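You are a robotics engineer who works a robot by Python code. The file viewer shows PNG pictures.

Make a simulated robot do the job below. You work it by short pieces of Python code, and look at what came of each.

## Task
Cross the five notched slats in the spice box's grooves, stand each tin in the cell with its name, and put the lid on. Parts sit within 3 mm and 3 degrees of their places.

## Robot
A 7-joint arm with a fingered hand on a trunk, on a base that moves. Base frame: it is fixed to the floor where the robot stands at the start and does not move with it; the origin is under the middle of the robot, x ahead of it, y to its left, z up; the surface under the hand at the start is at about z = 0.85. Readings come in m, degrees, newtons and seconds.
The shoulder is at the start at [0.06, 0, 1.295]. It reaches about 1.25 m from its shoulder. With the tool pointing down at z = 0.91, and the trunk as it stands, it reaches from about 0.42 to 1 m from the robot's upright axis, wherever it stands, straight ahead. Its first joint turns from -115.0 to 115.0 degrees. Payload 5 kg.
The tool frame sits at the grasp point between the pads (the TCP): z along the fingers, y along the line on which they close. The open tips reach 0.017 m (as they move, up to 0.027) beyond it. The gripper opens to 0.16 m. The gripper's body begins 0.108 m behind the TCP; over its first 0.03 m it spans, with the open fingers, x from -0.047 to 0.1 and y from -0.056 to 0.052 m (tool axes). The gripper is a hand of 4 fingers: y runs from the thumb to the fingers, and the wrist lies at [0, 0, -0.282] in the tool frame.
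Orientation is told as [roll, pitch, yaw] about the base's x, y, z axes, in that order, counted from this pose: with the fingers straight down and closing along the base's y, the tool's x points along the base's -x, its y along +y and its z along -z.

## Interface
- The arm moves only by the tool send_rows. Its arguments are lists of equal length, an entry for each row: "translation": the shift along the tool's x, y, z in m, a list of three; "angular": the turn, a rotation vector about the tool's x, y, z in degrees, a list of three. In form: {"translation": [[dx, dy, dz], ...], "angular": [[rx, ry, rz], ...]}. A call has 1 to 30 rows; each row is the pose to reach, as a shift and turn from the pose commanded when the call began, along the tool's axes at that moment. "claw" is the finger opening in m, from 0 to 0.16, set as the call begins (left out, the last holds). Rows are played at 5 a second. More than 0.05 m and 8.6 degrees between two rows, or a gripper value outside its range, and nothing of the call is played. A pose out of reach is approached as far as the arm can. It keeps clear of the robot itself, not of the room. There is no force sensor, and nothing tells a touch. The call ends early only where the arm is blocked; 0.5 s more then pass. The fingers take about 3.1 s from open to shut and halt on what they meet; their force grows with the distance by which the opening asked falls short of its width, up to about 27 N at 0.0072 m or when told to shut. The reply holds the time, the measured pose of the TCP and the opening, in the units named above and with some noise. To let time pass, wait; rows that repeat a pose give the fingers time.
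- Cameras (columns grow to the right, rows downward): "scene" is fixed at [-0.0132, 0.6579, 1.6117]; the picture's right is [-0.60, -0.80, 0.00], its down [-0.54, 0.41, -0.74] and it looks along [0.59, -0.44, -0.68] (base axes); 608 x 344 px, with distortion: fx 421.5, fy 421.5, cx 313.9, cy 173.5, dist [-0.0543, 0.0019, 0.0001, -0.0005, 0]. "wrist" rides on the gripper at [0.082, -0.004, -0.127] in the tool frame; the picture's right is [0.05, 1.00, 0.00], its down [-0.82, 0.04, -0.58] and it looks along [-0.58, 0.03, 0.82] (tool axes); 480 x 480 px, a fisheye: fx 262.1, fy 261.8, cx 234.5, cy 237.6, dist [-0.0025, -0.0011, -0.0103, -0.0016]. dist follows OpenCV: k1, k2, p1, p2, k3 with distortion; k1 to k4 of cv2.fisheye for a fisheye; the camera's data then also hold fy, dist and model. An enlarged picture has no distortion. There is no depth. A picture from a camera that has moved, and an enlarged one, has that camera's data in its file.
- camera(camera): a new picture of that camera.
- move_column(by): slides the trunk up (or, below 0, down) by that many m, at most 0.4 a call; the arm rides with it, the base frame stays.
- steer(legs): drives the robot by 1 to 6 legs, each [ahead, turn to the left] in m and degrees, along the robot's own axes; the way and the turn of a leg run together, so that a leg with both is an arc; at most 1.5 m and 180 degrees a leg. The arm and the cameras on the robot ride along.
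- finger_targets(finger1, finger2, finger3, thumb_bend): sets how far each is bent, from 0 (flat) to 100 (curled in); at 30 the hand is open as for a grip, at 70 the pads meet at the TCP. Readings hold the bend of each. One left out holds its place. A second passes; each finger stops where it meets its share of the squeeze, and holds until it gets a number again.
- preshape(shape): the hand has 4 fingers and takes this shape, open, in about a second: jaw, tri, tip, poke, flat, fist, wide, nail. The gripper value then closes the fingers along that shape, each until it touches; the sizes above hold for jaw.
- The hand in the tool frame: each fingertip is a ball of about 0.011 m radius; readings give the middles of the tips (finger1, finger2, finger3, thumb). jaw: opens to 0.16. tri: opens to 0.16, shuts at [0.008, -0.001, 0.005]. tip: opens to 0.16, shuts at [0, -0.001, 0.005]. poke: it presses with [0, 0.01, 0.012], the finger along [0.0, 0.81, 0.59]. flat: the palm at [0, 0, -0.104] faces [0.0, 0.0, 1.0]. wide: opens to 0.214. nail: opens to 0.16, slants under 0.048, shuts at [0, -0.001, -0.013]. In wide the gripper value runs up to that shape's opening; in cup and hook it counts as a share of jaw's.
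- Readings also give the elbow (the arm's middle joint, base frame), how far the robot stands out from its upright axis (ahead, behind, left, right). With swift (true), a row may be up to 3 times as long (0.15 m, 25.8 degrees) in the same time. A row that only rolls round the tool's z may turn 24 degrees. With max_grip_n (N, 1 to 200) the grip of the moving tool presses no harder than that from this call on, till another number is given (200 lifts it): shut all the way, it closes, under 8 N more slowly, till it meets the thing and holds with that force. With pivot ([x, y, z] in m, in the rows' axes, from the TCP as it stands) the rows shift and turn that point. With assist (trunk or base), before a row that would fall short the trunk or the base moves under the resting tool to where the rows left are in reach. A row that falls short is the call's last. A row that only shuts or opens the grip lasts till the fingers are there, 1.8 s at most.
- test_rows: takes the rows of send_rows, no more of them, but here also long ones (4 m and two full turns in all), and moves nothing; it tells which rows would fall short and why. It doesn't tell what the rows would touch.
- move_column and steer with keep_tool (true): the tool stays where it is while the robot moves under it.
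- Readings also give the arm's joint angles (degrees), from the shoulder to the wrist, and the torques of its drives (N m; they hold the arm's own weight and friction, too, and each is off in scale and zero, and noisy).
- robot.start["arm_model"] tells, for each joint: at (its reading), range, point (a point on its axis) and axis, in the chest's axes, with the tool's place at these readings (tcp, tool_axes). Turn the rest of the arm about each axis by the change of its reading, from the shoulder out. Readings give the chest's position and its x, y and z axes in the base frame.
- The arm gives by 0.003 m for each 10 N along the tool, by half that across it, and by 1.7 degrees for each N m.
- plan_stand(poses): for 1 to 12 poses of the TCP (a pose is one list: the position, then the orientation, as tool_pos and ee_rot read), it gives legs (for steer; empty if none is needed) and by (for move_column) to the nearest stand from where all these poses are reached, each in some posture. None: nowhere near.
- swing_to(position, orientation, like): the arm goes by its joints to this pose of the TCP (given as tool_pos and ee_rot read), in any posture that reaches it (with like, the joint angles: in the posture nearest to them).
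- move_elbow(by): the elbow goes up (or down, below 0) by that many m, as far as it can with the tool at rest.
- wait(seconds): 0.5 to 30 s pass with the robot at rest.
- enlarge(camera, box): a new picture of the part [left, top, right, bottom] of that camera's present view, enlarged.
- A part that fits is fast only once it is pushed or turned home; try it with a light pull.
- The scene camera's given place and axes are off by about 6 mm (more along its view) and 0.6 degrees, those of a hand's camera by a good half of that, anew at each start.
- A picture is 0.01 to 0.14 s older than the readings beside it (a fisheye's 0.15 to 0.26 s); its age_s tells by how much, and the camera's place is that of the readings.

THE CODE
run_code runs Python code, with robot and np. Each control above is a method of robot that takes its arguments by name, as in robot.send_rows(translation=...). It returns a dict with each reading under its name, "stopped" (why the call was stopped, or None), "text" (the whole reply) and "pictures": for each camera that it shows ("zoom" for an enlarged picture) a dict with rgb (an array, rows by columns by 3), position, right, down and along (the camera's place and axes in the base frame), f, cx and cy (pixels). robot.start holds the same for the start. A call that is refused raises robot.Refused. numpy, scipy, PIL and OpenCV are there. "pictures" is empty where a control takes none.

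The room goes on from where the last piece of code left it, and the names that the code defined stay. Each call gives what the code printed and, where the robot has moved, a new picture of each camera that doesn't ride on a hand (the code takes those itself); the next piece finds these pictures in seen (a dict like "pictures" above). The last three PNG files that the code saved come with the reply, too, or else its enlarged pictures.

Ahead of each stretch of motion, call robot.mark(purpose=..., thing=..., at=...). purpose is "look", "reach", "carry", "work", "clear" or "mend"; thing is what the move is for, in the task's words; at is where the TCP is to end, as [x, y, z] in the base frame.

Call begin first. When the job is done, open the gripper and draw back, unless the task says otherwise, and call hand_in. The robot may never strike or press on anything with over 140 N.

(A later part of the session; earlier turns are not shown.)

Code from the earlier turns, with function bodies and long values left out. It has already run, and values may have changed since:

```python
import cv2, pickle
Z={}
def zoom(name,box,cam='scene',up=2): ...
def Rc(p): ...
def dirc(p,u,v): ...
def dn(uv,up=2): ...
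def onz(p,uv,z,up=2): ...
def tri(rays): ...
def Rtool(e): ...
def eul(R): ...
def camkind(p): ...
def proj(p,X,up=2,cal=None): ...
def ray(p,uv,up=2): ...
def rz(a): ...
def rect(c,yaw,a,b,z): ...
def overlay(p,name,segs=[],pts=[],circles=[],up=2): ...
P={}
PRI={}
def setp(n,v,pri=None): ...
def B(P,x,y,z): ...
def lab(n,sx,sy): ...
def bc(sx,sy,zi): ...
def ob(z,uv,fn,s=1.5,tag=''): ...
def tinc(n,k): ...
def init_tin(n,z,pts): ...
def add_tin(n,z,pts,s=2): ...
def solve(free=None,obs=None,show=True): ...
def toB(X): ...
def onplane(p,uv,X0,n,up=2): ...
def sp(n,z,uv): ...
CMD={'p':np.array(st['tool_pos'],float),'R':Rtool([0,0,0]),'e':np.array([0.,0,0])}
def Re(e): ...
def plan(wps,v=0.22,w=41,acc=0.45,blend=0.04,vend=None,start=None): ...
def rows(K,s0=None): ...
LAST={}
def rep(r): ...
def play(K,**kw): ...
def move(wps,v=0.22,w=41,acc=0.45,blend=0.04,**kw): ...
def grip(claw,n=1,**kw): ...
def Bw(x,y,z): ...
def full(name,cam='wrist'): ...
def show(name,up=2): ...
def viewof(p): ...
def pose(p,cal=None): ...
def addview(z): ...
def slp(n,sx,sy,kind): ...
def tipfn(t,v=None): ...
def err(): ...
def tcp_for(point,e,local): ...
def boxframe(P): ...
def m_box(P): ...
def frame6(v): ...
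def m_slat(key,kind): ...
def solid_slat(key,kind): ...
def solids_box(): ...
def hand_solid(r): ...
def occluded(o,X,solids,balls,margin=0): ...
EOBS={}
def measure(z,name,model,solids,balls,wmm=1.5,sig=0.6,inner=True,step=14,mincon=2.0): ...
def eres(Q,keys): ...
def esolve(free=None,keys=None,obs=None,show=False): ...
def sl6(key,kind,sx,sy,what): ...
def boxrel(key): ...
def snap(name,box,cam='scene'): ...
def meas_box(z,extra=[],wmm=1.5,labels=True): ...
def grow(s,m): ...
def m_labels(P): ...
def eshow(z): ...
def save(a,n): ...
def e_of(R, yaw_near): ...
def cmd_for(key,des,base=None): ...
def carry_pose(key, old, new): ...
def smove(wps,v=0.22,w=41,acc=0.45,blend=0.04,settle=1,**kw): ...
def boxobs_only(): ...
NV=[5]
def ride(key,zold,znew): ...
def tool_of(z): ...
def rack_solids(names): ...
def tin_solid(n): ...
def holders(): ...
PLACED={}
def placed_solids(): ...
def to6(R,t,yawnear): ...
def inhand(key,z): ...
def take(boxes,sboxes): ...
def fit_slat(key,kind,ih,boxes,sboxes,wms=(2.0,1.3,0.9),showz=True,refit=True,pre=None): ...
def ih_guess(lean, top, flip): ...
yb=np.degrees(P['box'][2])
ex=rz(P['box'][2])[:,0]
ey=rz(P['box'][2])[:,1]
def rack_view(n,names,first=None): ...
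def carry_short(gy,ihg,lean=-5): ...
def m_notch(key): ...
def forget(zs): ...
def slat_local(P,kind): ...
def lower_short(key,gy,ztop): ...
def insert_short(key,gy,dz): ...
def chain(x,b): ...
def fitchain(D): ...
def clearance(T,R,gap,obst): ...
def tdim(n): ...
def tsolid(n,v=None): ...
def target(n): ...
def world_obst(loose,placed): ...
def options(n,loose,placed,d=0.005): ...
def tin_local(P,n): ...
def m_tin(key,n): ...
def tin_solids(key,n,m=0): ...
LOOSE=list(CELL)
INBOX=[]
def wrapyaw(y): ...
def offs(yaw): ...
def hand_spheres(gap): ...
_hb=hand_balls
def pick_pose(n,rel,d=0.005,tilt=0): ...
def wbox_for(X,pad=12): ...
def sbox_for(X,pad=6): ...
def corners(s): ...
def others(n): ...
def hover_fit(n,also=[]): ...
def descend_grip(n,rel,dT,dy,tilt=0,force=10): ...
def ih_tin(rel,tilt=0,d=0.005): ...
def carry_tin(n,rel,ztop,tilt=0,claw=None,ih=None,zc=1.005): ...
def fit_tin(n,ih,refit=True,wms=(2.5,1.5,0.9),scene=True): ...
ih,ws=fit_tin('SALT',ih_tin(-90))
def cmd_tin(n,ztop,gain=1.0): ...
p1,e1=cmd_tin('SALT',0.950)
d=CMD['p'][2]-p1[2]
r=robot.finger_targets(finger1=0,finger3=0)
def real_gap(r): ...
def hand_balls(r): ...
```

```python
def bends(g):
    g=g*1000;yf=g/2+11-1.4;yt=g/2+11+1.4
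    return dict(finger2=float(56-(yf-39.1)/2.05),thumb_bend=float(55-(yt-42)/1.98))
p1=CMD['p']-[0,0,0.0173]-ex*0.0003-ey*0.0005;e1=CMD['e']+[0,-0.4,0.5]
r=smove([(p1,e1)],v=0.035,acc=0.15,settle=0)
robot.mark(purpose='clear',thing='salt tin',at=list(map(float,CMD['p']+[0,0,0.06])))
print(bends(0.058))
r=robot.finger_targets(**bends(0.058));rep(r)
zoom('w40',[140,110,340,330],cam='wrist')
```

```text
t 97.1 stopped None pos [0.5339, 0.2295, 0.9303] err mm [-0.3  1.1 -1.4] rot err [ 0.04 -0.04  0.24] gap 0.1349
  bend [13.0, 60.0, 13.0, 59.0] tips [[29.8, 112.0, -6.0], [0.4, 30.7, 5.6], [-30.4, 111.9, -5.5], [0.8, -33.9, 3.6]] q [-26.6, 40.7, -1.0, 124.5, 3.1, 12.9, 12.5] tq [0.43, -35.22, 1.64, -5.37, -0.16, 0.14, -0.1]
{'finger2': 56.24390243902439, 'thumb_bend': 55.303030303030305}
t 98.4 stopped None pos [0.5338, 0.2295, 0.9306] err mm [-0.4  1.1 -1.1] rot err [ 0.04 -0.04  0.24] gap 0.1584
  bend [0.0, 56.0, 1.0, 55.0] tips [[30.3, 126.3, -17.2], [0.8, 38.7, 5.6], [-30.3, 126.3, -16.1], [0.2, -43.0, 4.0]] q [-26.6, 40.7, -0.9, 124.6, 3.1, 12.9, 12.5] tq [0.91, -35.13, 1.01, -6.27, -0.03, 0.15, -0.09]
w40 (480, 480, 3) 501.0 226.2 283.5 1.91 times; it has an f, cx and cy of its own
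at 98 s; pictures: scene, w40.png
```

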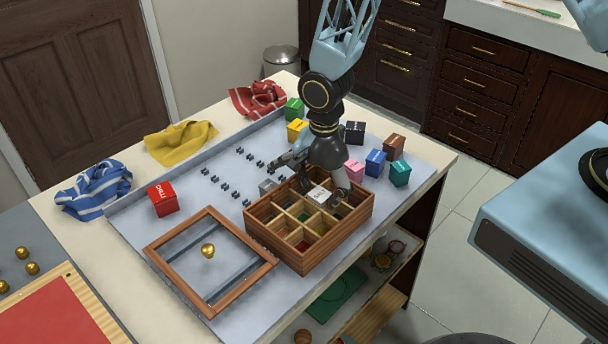

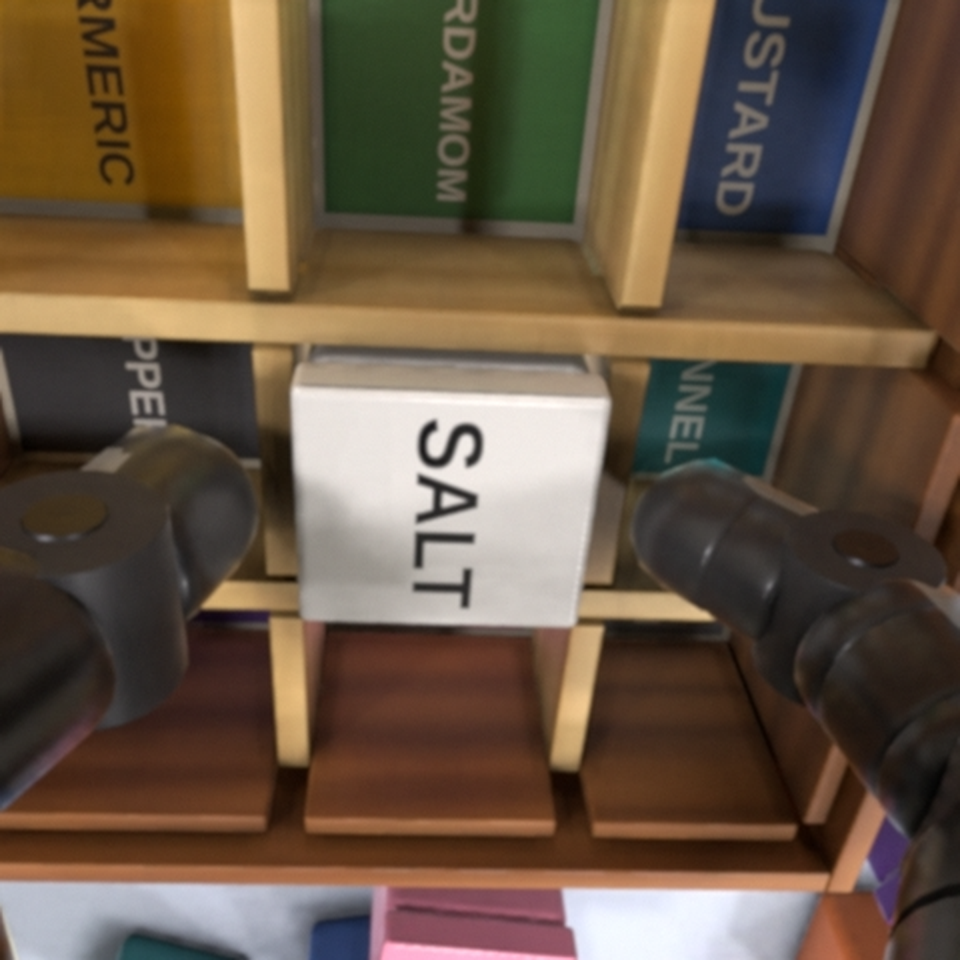

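```python
def check_tin(n,show_=True):
    key='T'+n;P[key]=target(n);cs=corners(tsolid(n));top=cs[cs[:,2]>0.92];top=np.vstack([top,top-[0,0,0.015]])
    ws,hs,v=take([wbox_for(top,22),[40,30,240,230],[240,20,440,200],[130,15,350,150],[140,220,340,380]],[sbox_for(top,10)])
    sol=[grow(solid_slat(k,kk),0.0003) for k,kk in PLACED.items()];ot=[s for m in INBOX if m!=n for s in tin_solids('T'+m,m,0.001)]
    held=tin_solids(key,n,0.003)
    for wm in (2.5,1.5,1.0):
        for z in ws+hs: meas_box(z,held+sol+ot,wm)
        esolve([v],[k for k in EOBS if k[0] in ws],[])
    PRI[key]=(P[key].copy(),np.array([.005,.005,.0003,.001,.001,.1]))
    for wm in (3,2,1.2,0.8):
        for z in ws[:1]+hs: measure(z,key,m_tin(key,n),tin_solids(key,n)+solids_box()+sol+ot,hand_balls(LAST),wm,inner=False,step=10,mincon=3)
        esolve([key],[k for k in EOBS if k[0] in ws+hs and k[1]==key],[])
    T,R=tool_of(ws[0]);print('tool-cmd',(T-CMD['p'])*1000,'tcp z',T[2])
    for k in EOBS:
        if k[0] in ws+hs and k[1]==key: rr=eres(P,[k])*EOBS[k][3];print(k[0],k[1],len(rr),np.round(np.median(np.abs(rr)),2),end='; ')
    print('\n',n,'OFF',(P[key][:3]-target(n)[:3])@rz(P['box'][2])*1000,'angles',boxrel(key)[1])
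    if show_: save(np.hstack([cv2.resize(eshow(ws[0]),(720,720)),cv2.resize(eshow(hs[0]),(1265,720))[:,270:-270]]),'chk%d'%NV[0])
    forget(ws+hs)
    if n not in INBOX: INBOX.append(n)
check_tin('SALT')
```

```text
tool-cmd [ 0.1362  1.7518 -0.1513] tcp z 0.9315179721892385
w37_0 TSALT 86 1.52; h37_0 TSALT 38 0.51; 
 SALT OFF [-0.6535  1.3133  1.4   ] angles [-0.8601  0.0455 -0.9104]
at 98 s; pictures: chk27.png
```

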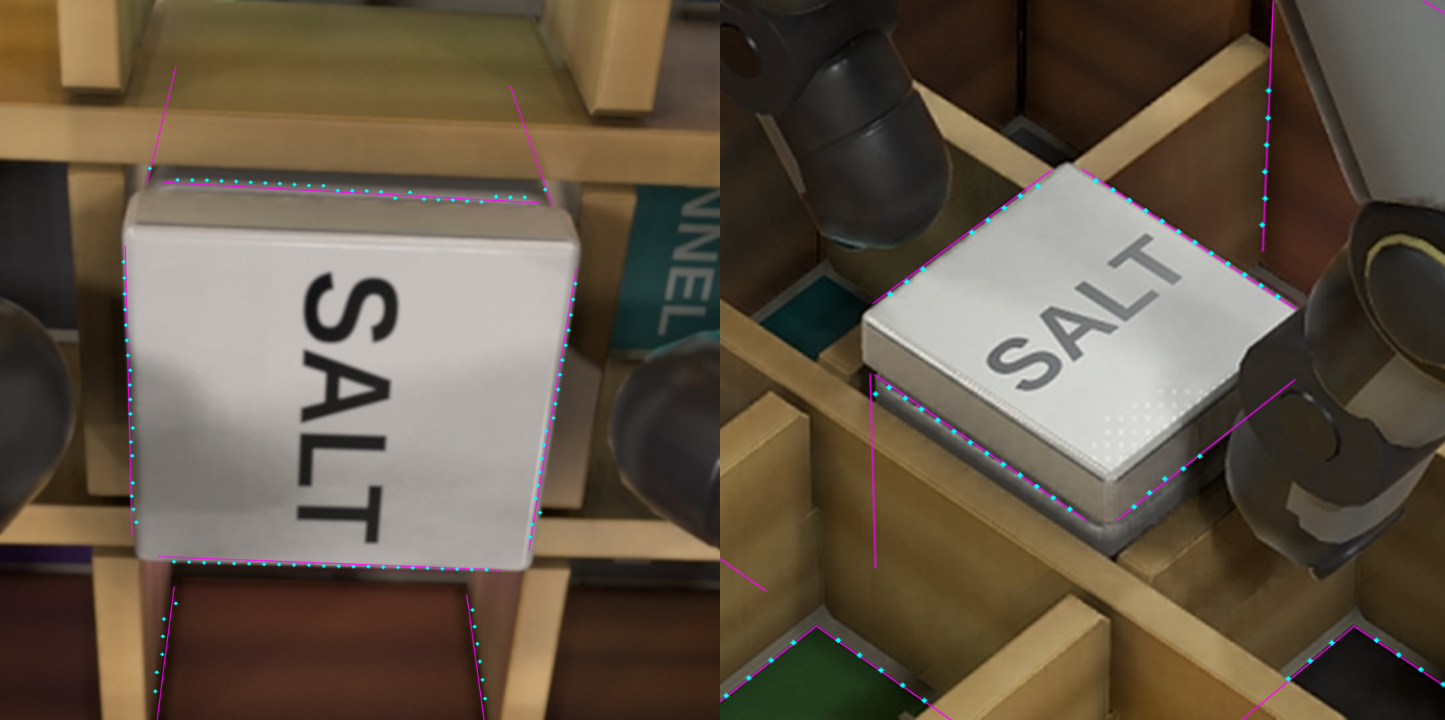

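```python
import inspect, dis
p=full('sc_a','scene');show('sc_a',2)
p=full('wr_a','wrist');show('wr_a',2)
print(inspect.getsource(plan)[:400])
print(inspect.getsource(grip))
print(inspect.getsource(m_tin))
```

```text
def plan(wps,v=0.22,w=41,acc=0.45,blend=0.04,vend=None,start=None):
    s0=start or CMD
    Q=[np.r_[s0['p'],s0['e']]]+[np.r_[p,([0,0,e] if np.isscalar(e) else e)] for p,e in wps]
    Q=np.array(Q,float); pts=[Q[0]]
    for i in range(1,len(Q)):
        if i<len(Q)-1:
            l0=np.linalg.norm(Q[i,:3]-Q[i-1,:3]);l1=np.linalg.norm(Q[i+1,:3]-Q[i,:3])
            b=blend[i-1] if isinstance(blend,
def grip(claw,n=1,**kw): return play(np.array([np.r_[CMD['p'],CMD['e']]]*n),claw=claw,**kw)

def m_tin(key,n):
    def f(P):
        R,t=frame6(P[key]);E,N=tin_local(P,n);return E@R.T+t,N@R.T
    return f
at 98 s; pictures: sc_a.png, wr_a.png
```

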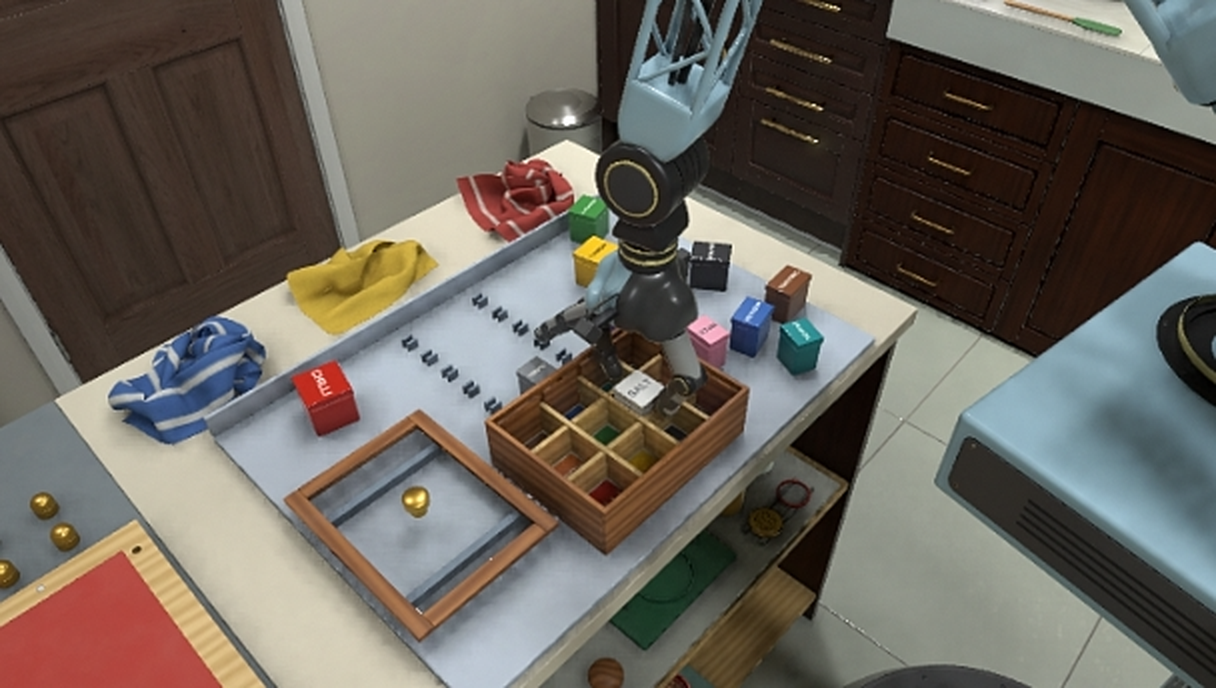

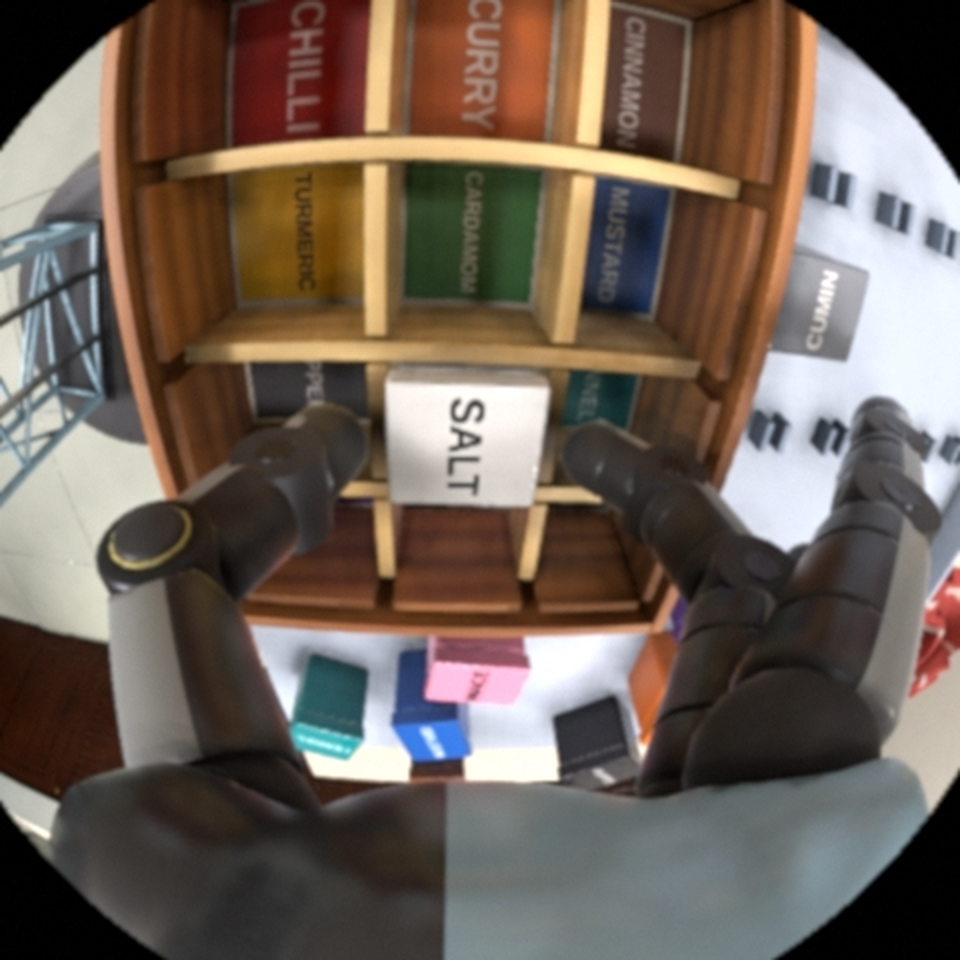

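```python
des,e,w=pick_pose('CARDAMOM',-90);print(des,e,w)
p=snap('cz',[215,70,330,135])
im=cv2.resize(p['rgb'],None,fx=2,fy=2,interpolation=cv2.INTER_CUBIC).copy()
R=Re(e)
for nme,c,r in hand_spheres(w+0.012)[0][7::8]:
    X=des+R@c
    if X[2]<0.96:
        print(nme,np.round(X,3))
        for zz,col in((X[2],(0,255,0)),(0.85,(255,0,255))):
            q=proj(p,np.array([[X[0],X[1],zz]]))[0];cv2.circle(im,tuple(np.round(q).astype(int)),5,col,-1)
save(im,'cz1')
```

```text
[0.8915 0.0509 0.9184] [ -2.       0.     -62.6992] 0.046
f2 [0.937 0.074 0.938]
f2 [0.926 0.069 0.914]
th [0.845 0.027 0.936]
th [0.855 0.032 0.913]
f1 [0.973 0.126 0.958]
f1 [0.987 0.134 0.937]
f3 [1.    0.073 0.958]
f3 [1.015 0.081 0.937]
at 98 s; pictures: cz1.png
```

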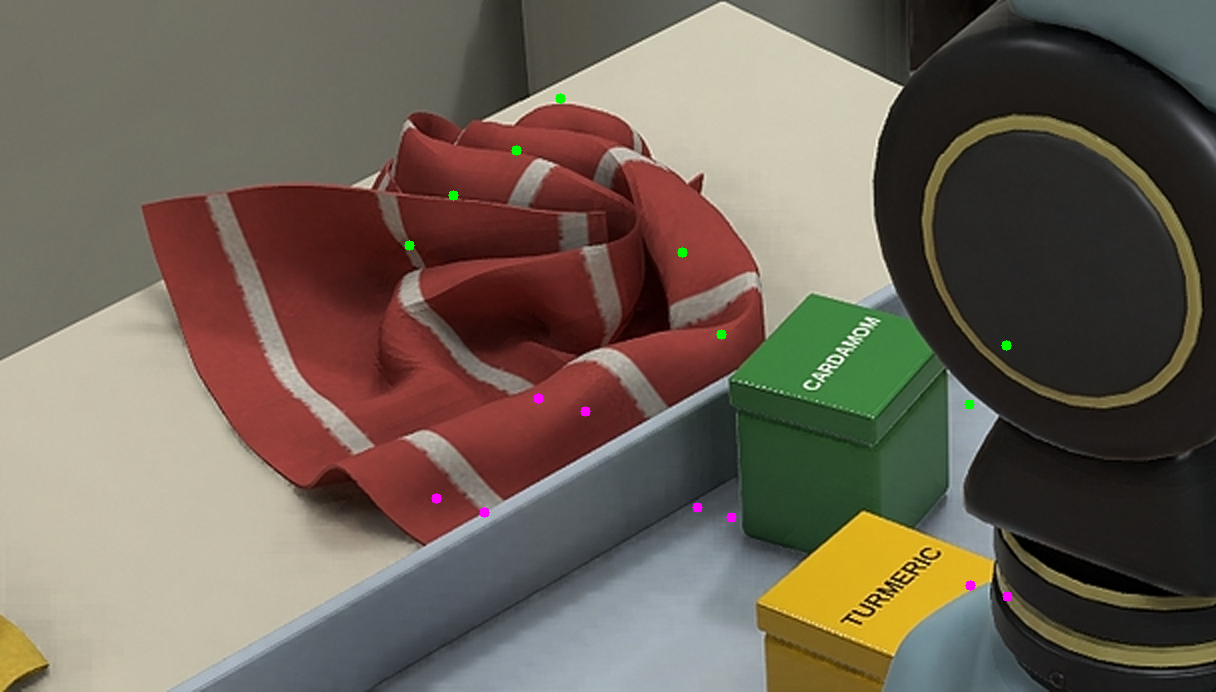

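```python
def reach_tin(n,rel,tilt=0,zc=0.985,hov=0.03,prev=None):
    des,e,w=pick_pose(n,rel,tilt=tilt);p0=CMD['p'].copy();e0=CMD['e'].copy()
    h=des+[0,0,hov]-offs(e[2])
    robot.mark(purpose='reach',thing=n.lower()+' tin',at=[float(x) for x in des])
    K=plan([([p0[0],p0[1],zc],e0),([h[0],h[1],zc],e),(h,e)],v=0.22,w=42,acc=0.35,blend=[(0.02,0.03),(0.02,zc-h[2]-0.002)])
    K=np.vstack([K,K[-1:],K[-1:]]);print('rows',len(K))
    return K
K=reach_tin('CARDAMOM',-90)
print(np.round(K,3))
print(robot.test_rows(**rows(K))['text'])
```

```text
rows 17
[[  0.534   0.228   0.939  -1.742   0.628 -79.371]
 [  0.534   0.228   0.959  -1.742   0.628 -79.371]
 [  0.548   0.221   0.983  -1.752   0.603 -78.709]
 [  0.586   0.203   0.985  -1.779   0.537 -76.966]
 [  0.623   0.184   0.985  -1.806   0.471 -75.204]
 [  0.661   0.165   0.985  -1.834   0.405 -73.441]
 [  0.699   0.146   0.985  -1.861   0.338 -71.679]
 [  0.736   0.127   0.985  -1.888   0.272 -69.917]
 [  0.774   0.109   0.985  -1.916   0.206 -68.155]
 [  0.812   0.09    0.985  -1.943   0.139 -66.393]
 [  0.848   0.072   0.985  -1.969   0.075 -64.703]
 [  0.876   0.057   0.985  -1.99    0.025 -63.364]
 [  0.889   0.051   0.968  -1.999   0.003 -62.772]
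 [  0.89    0.05    0.954  -2.      0.    -62.701]
 [  0.891   0.05    0.949  -2.      0.    -62.699]
 [  0.891   0.05    0.949  -2.      0.    -62.699]
 [  0.891   0.05    0.949  -2.      0.    -62.699]]
every row is in reach
fingertips at the last pose, as now bent (base frame): [[0.988, 0.134, 0.97], [0.925, 0.068, 0.944], [1.015, 0.081, 0.969], [0.852, 0.031, 0.943]]
at 98 s; pictures: scene
```

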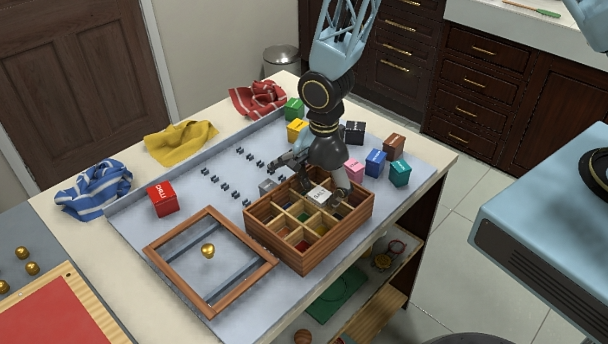

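```python
r=play(K)
dT,dy,im=hover_fit('CARDAMOM',['TURMERIC'])
full('wr_b');
save(np.hstack([cv2.resize(im[:,:960],(720,720)),cv2.resize(Z['wr_b']['rgb'],(720,720),interpolation=cv2.INTER_CUBIC)]),'hv_card')
```

```text
t 101.9 stopped None pos [0.8909, 0.0499, 0.9484] err mm [ 0.4 -0.5 -0.6] rot err [ 0.1  -0.21  0.19] gap 0.1583
  bend [0.0, 56.0, 0.0, 55.0] tips [[30.2, 125.1, -16.3], [0.8, 38.7, 5.6], [-30.3, 126.3, -16.1], [0.2, -43.0, 4.0]] q [-0.3, 60.1, 5.1, 72.5, -5.3, 45.8, -20.8] tq [0.67, -50.22, 2.88, -12.28, -0.12, 0.09, -0.12]
CARDAMOM moved [-0.4508  0.1043 -0.0238] 0.3044398899772851 res 0.9328659172354761
TURMERIC moved [-0.4389  0.1696  0.0153] 0.5489817300996268 res 0.9841158845162931
tool-cmd [-0.0542 -0.2343  0.5818] [-0.2671 -0.0298 -0.0974]
at 102 s; pictures: scene, hv_card.png
```

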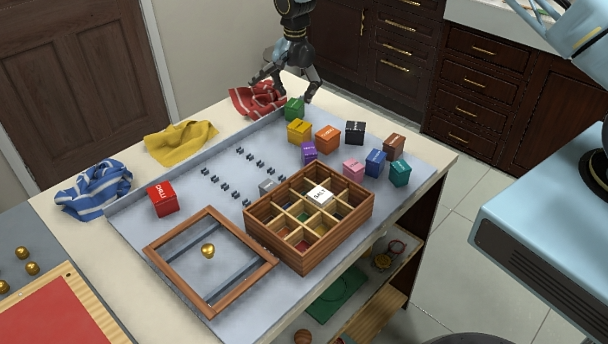

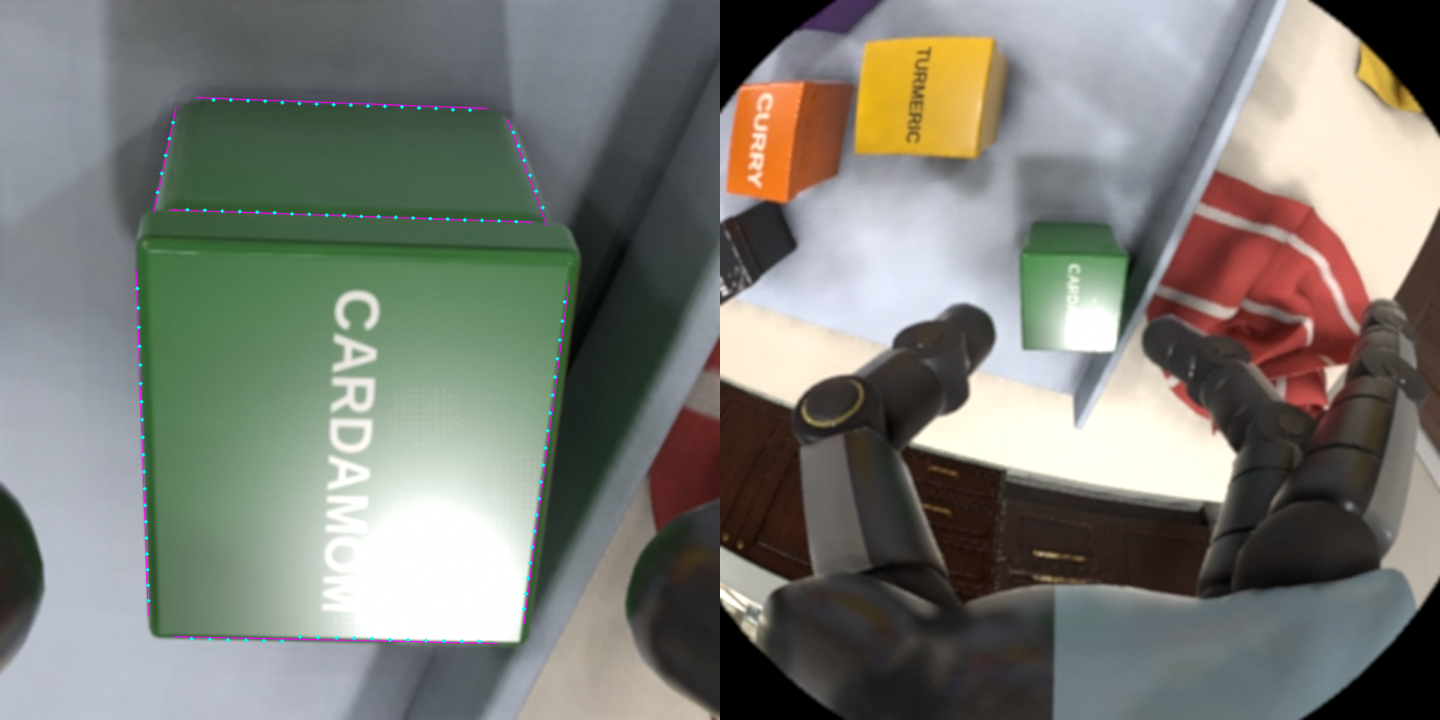

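```python
p=Z['cz']
A=onz(p,(400,680),0.8633);B=onz(p,(735,480),0.8633);print(A,B)
nrm=np.cross(B-A,[0,0,1]);nrm/=np.linalg.norm(nrm)
for uv in [(200,690),(730,385),(480,530)]:
    o,d=ray(p,uv,2);t=(A-o)@nrm/(d@nrm);print(o+t*d)
pw=snap('wr_c',[270,90,479,330],'wrist');show('wr_c',2)
ps=snap('sc_c',[220,60,330,130]);show('sc_c',2)
```

```text
[0.8995 0.1978 0.8633] [0.925  0.0674 0.8633]
[0.8866 0.2636 0.8972]
[0.925  0.0674 0.8966]
[0.906  0.1644 0.8965]
at 102 s; pictures: wr_c.png, sc_c.png
```

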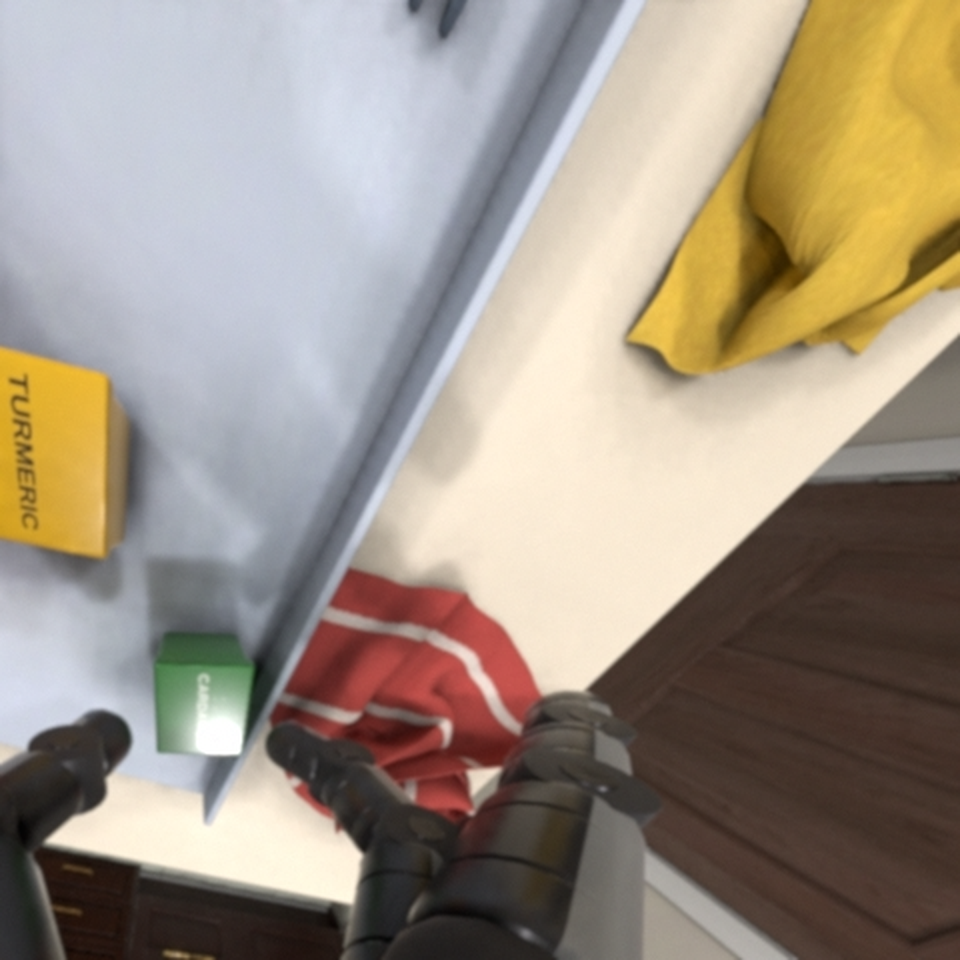

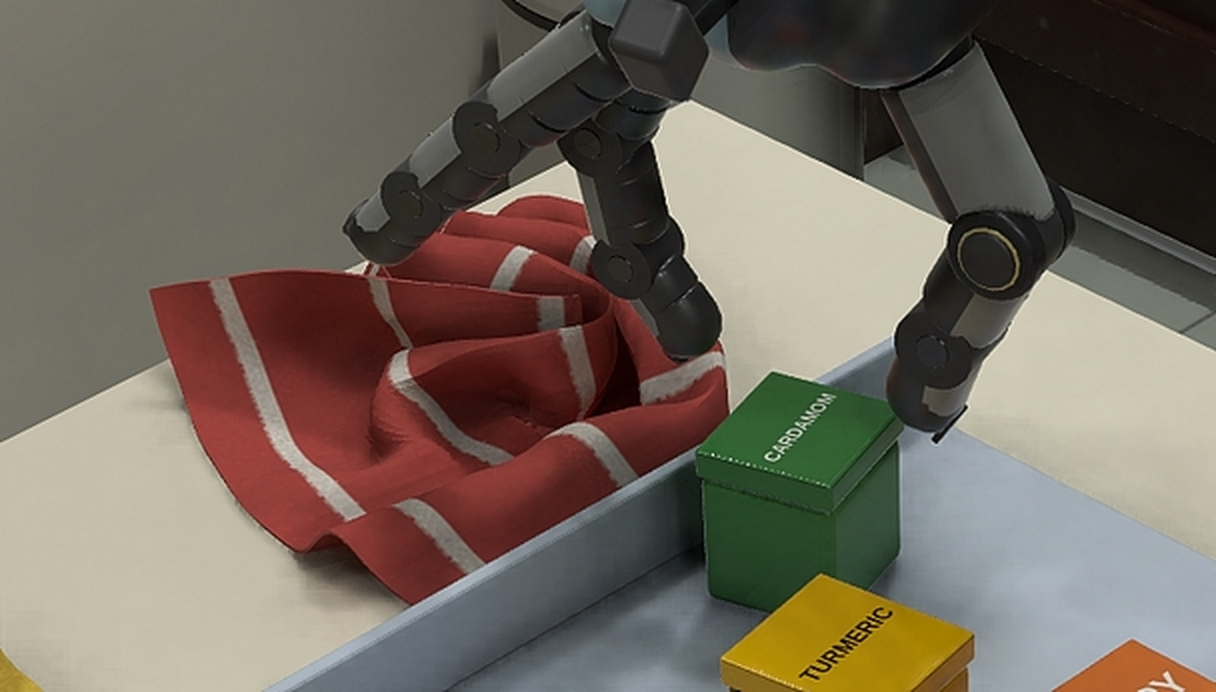

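```python
def tri2(a,ua,b,ub):
    o1,d1=ray(Z[a],ua,2);o2,d2=ray(Z[b],ub,2);t=np.linalg.lstsq(np.c_[d1,-d2],o2-o1,rcond=None)[0];X1=o1+t[0]*d1;X2=o2+t[1]*d2;return np.round((X1+X2)/2,4),round(np.linalg.norm(X1-X2)*1000,1)
print(tri2('sc_c',(400,358),'wr_c',(443,724)))
print(tri2('sc_c',(220,280),'wr_c',(525,735)))
print(tri2('sc_c',(410,502),'wr_c',(420,632)))
print(tri2('sc_c',(570,428),'wr_c',(355,716)))
```

```text
(array([1.0394, 0.1057, 0.8879]), np.float64(4.2))
(array([1.1131, 0.128 , 0.8823]), np.float64(18.4))
(array([0.9866, 0.1371, 0.8745]), np.float64(0.4))
(array([0.9872, 0.0785, 0.8801]), np.float64(4.8))
at 102 s; pictures: none, as the robot has not moved
```

```python
def descend_grip(n,rel,dT,dy,tilt=0,over=0.022):
    des,e,w=pick_pose(n,rel,tilt=tilt);e[2]=CMD['e'][2]+((e[2]-dy-CMD['e'][2]+180)%360-180)
    p1=des-np.r_[dT[:2],-0.0003]
    r=smove([(p1+[0,0,0.018],e),(p1,e)],v=0.07,w=20,blend=0.01,settle=0)
    r=robot.finger_targets(**bends(w-over));rep(r);print('real gap',real_gap(r)*1000,'w',w*1000)
    return r,w
r,w=descend_grip('CARDAMOM',-90,dT,dy)
full('wr_d');show('wr_d',2)
```

```text
t 103.2 stopped None pos [0.8918, 0.051, 0.9172] err mm [ 0.7 -0.2 -1.5] rot err [ 0.1  -0.22  0.6 ] gap 0.1583
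  bend [0.0, 56.0, 0.0, 55.0] tips [[30.2, 125.1, -16.3], [0.8, 38.7, 5.6], [-30.3, 126.3, -16.1], [0.2, -43.0, 4.0]] q [-0.5, 62.6, 5.0, 71.6, -5.4, 44.2, -20.7] tq [0.76, -50.22, 2.53, -11.72, -0.11, 0.11, 0.0]
t 104.4 stopped None pos [0.8913, 0.051, 0.9183] err mm [ 0.2 -0.2 -0.4] rot err [ 0.1  -0.22  0.6 ] gap 0.1457
  bend [0.0, 57.0, 0.0, 62.0] tips [[30.2, 125.1, -16.3], [0.2, 35.8, 7.6], [-30.3, 126.3, -16.1], [-0.3, -29.8, 4.6]] q [-0.5, 62.5, 5.0, 71.7, -5.4, 44.2, -20.7] tq [-0.11, -51.03, 2.51, -12.85, -0.09, 0.04, -0.03]
real gap 43.599999999999994 w 46.0
at 104 s; pictures: scene, wr_d.png
```

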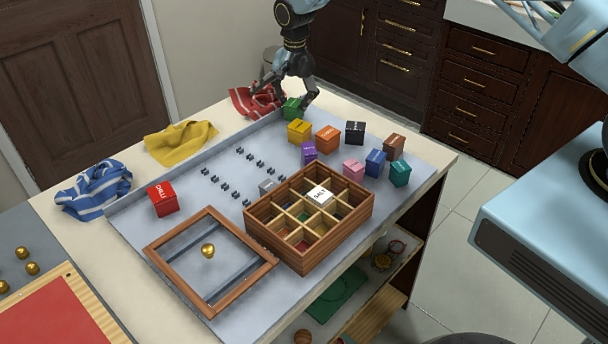

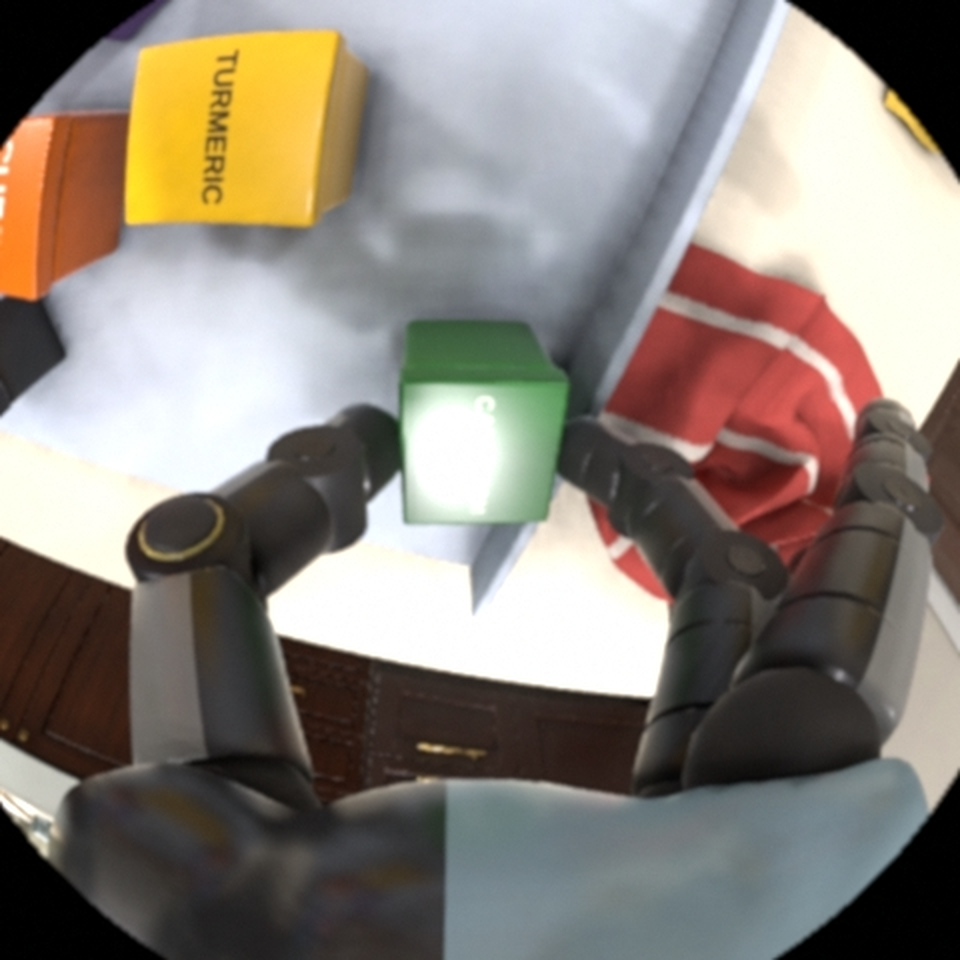

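```python
print(r['text'])
def grip_fit(n,name,scene=True):
    key='T'+n;cs=corners(tsolid(n))
    ws,hs,v=take([wbox_for(cs,16)],[sbox_for(cs,10)] if scene else []);P[v]=np.zeros(6)
    old=P[key].copy();PRI[key]=(old.copy(),np.array([.005,.005,.002,.08,.08,.1]))
    for wm in [4,3,2,1.2,0.8]:
        for z in ws+hs: measure(z,key,m_tin(key,n),tin_solids(key,n)+others(n),hand_balls(LAST),wm,inner=False,step=10,mincon=3)
        esolve([key],[k for k in EOBS if k[0] in ws+hs],[])
    for k in EOBS:
        if k[0] in ws+hs: rr=eres(P,[k])*EOBS[k][3];print(k[0],k[1],len(rr),np.round(np.median(np.abs(rr)),2),end='; ')
    print('\nmoved',(P[key]-old)[:3]*1000,np.degrees((P[key]-old)[3:]))
    ih=inhand(key,ws[0]);print('in hand',ih[1]*1000,'up',ih[0][:,2])
    save(np.hstack([cv2.resize(eshow(ws[0]),(720,720))]+([cv2.resize(eshow(hs[0]),(1265,720))[:,270:-270]] if hs else [])),name)
    forget(ws+hs);return ih
ih=grip_fit('CARDAMOM','gf_card');print(ih_tin(-90))
```

```text
clock: 104.4
tool_pos: [0.8913, 0.051, 0.9183]
ee_rot: [1.9, -0.2, -62.9]
finger_gap: 0.1457
shape: fingers
bend: [0.0, 57.0, 0.0, 62.0]
fingertips: [[0.0302, 0.1251, -0.0163], [0.0002, 0.0358, 0.0076], [-0.0303, 0.1263, -0.0161], [-0.0003, -0.0298, 0.0046]]
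joint angles: [-0.5, 62.5, 5.0, 71.7, -5.4, 44.2, -20.7]
joint torques: [-0.11, -51.03, 2.51, -12.85, -0.09, 0.04, -0.03]
elbow: [0.5243, 0.0075, 1.4883]
trunk travel left (down, up): [-0.65, 0.34]
robot x, y, heading: [0.0013, 0.0045, -0.0]
stands out: [1.035, 0.31, 0.35, 0.35]
chest position: [0.0006, 0.0008, 1.2976]
chest axes: [[1.0, 0.0, 0.0], [0.0, 1.0, -0.0001], [0.0, 0.0001, 1.0]]
w39_0 TCARDAMOM 93 0.94; h39_0 TCARDAMOM 27 1.82; 
moved [4.6394 0.1939 1.4898] [-0.5585  3.2993  0.5219]
in hand [ 0.5093  3.4225 -0.0565] up [ 0.005   0.0902 -0.9959]
(array([[-0.    ,  1.    ,  0.    ],
       [ 0.9994,  0.    ,  0.0349],
       [ 0.0349,  0.    , -0.9994]]), array([ 0.    , -0.0001,  0.    ]))
at 104 s; pictures: gf_card.png
```

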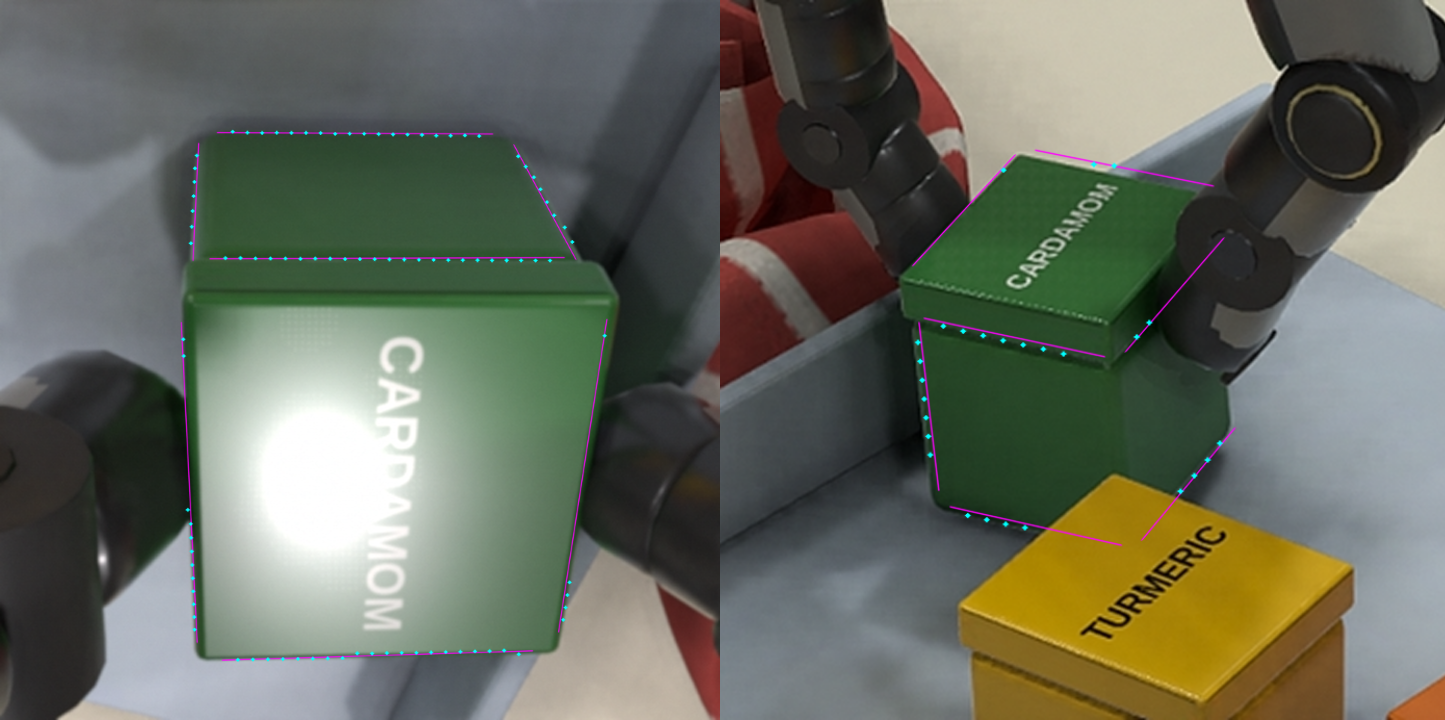

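```python
def pose_for(n,ih,ztop,rel):
    tg=target(n);Rt=rz(P['box'][2])@ih[0].T;e=e_of(Rt,wrapyaw(yb+rel));return np.r_[tg[:2],ztop]-Rt@ih[1]-offs(e[2]),e
def carry2(n,rel,ih,ztop,zrel,zc=1.005):
    p0=CMD['p'].copy();e0=CMD['e'].copy();hov,e=pose_for(n,ih,ztop,rel)
    robot.mark(purpose='carry',thing=n.lower()+' tin',at=[float(hov[0]),float(hov[1]),zrel])
    K=plan([([p0[0],p0[1],zc],e0),([hov[0],hov[1],zc],e),(hov,e)],v=0.22,w=42,acc=0.35,blend=[(0.018,0.03),(0.02,zc-hov[2]-0.002)])
    K=np.vstack([K,K[-1:],K[-1:]]);print('rows',len(K),'hover',hov,e)
    return K
LOOSE.remove('CARDAMOM')
K=carry2('CARDAMOM',-90,ih,0.973,0.931);print(np.round(K,3))
r=play(K);print(real_gap(r))
ih,ws=fit_tin('CARDAMOM',ih)
import shutil;shutil.copy('e1.png','ft_card.png')
```

```text
Traceback (most recent call last):
  File "code84", line 4, in carry2
    p0=CMD['p'].copy();e0=CMD['e'].copy();hov,e=pose_for(n,ih,ztop,rel)
                                                ~~~~~~~~^^^^^^^^^^^^^^^
  File "code84", line 2, in pose_for
    tg=target(n);Rt=rz(P['box'][2])@ih[0].T;e=e_of(Rt,wrapyaw(yb+rel));return np.r_[tg[:2],ztop]-Rt@ih[1]-offs(e[2]),e
  File "code61", line 25, in target
    def target(n): i,j=CELL[n];return np.r_[Bw(CX[i],CY[j],926.1),0,0,P['box'][2]]
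                                            ~~^^^^^^^^^^^^^^^^^^^
  File "code12", line 46, in Bw
    def Bw(x,y,z): return B(P,x/1000,y/1000,z/1000)
                          ~^^^^^^^^^^^^^^^^^^^^^^^^
TypeError: 'numpy.ndarray' object is not callable
at 104 s; pictures: none, as the robot has not moved
```

```python
import types,linecache
for nm in ['A','B','nrm','o','d','t','im','R','X','q','p','ps','pw','des','e','w','K','r','c','uv','zz','col','f','k','v']:
    us=[n for n,fn in globals().items() if isinstance(fn,types.FunctionType) and fn.__module__==plan.__module__ and any(i.opname=='LOAD_GLOBAL' and i.argval==nm for co in [fn.__code__]+[c_ for c_ in fn.__code__.co_consts if isinstance(c_,types.CodeType)] for i in dis.get_instructions(co))]
    if us: print(nm,us)
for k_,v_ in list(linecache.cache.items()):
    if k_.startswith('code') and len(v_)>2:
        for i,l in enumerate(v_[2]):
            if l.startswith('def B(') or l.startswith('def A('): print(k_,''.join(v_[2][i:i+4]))
```

```text
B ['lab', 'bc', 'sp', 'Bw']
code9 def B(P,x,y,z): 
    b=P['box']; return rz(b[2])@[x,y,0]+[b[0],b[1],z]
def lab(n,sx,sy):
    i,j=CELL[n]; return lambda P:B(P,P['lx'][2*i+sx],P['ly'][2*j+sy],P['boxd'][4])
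at 104 s; pictures: none, as the robot has not moved
```

```python
def B(P,x,y,z): 
    b=P['box']; return rz(b[2])@[x,y,0]+[b[0],b[1],z]
print(target('CARDAMOM'),LOOSE)
K=carry2('CARDAMOM',-90,ih,0.973,0.931);print(np.round(K,3))
r=play(K);print(real_gap(r))
ih,ws=fit_tin('CARDAMOM',ih)
import shutil;shutil.copy('e1.png','ft_card.png')
```

```text
[0.5238 0.2853 0.9261 0.     0.     0.1794] ['CLOVES', 'PEPPER', 'TURMERIC', 'CHILLI', 'MACE', 'CURRY', 'CUMIN', 'FENNEL', 'MUSTARD', 'CINNAMON']
rows 18 hover [0.5195 0.2841 0.9732] [ -5.1732   0.2887 -80.7536]
[[  0.891   0.051   0.926  -2.      0.    -62.297]
 [  0.891   0.051   0.948  -2.      0.    -62.297]
 [  0.891   0.051   0.984  -2.      0.    -62.297]
 [  0.865   0.068   1.005  -2.224   0.02  -63.602]
 [  0.828   0.091   1.005  -2.541   0.049 -65.447]
 [  0.791   0.114   1.005  -2.859   0.078 -67.291]
 [  0.753   0.137   1.005  -3.176   0.107 -69.135]
 [  0.716   0.161   1.005  -3.493   0.136 -70.98 ]
 [  0.679   0.184   1.005  -3.81    0.165 -72.824]
 [  0.642   0.207   1.005  -4.127   0.194 -74.668]
 [  0.605   0.231   1.005  -4.444   0.222 -76.513]
 [  0.569   0.253   1.005  -4.754   0.251 -78.318]
 [  0.539   0.272   1.005  -5.006   0.273 -79.779]
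 [  0.522   0.283   0.994  -5.152   0.287 -80.629]
 [  0.52    0.284   0.979  -5.173   0.289 -80.75 ]
 [  0.52    0.284   0.973  -5.173   0.289 -80.754]
 [  0.52    0.284   0.973  -5.173   0.289 -80.754]
 [  0.52    0.284   0.973  -5.173   0.289 -80.754]]
t 108.2 stopped None pos [0.5188, 0.2843, 0.9741] err mm [-0.7  0.2  0.9] rot err [ 0.27  0.12 -0.13] gap 0.1422
  bend [0.0, 55.0, 0.0, 63.0] tips [[30.2, 125.1, -16.3], [1.1, 39.4, 8.4], [-30.3, 126.3, -16.1], [0.6, -26.2, 4.5]] q [-35.6, 36.0, -3.5, 125.3, 1.8, 14.1, 21.8] tq [0.92, -34.39, 1.39, -6.66, -0.34, 0.04, -0.04]
0.04359999999999999
view [ 0.7961  1.3475  1.5062  0.9548 -3.0126  0.003 ] tool-cmd [0.1019 2.0207 0.016 ] [0.0056 0.0702 0.0832]
w40_0 box 3 1.51; w40_1 box 55 0.74; w40_2 box 36 0.56; w40_3 box 68 0.24; w40_4 box 80 0.49; h40_0 box 108 0.27; w40_0 TCARDAMOM 92 0.83; h40_0 TCARDAMOM 42 0.53; 
 CARDAMOM top off [ 1.2352  2.5551 49.4242] bottom off [ 2.2855  2.7419 49.4345] angles [ 0.1891 -1.0953  0.2889]
in hand [ 1.1472  5.3694 -1.7988] up [ 0.0016  0.07   -0.9975]
at 108 s; pictures: scene
```

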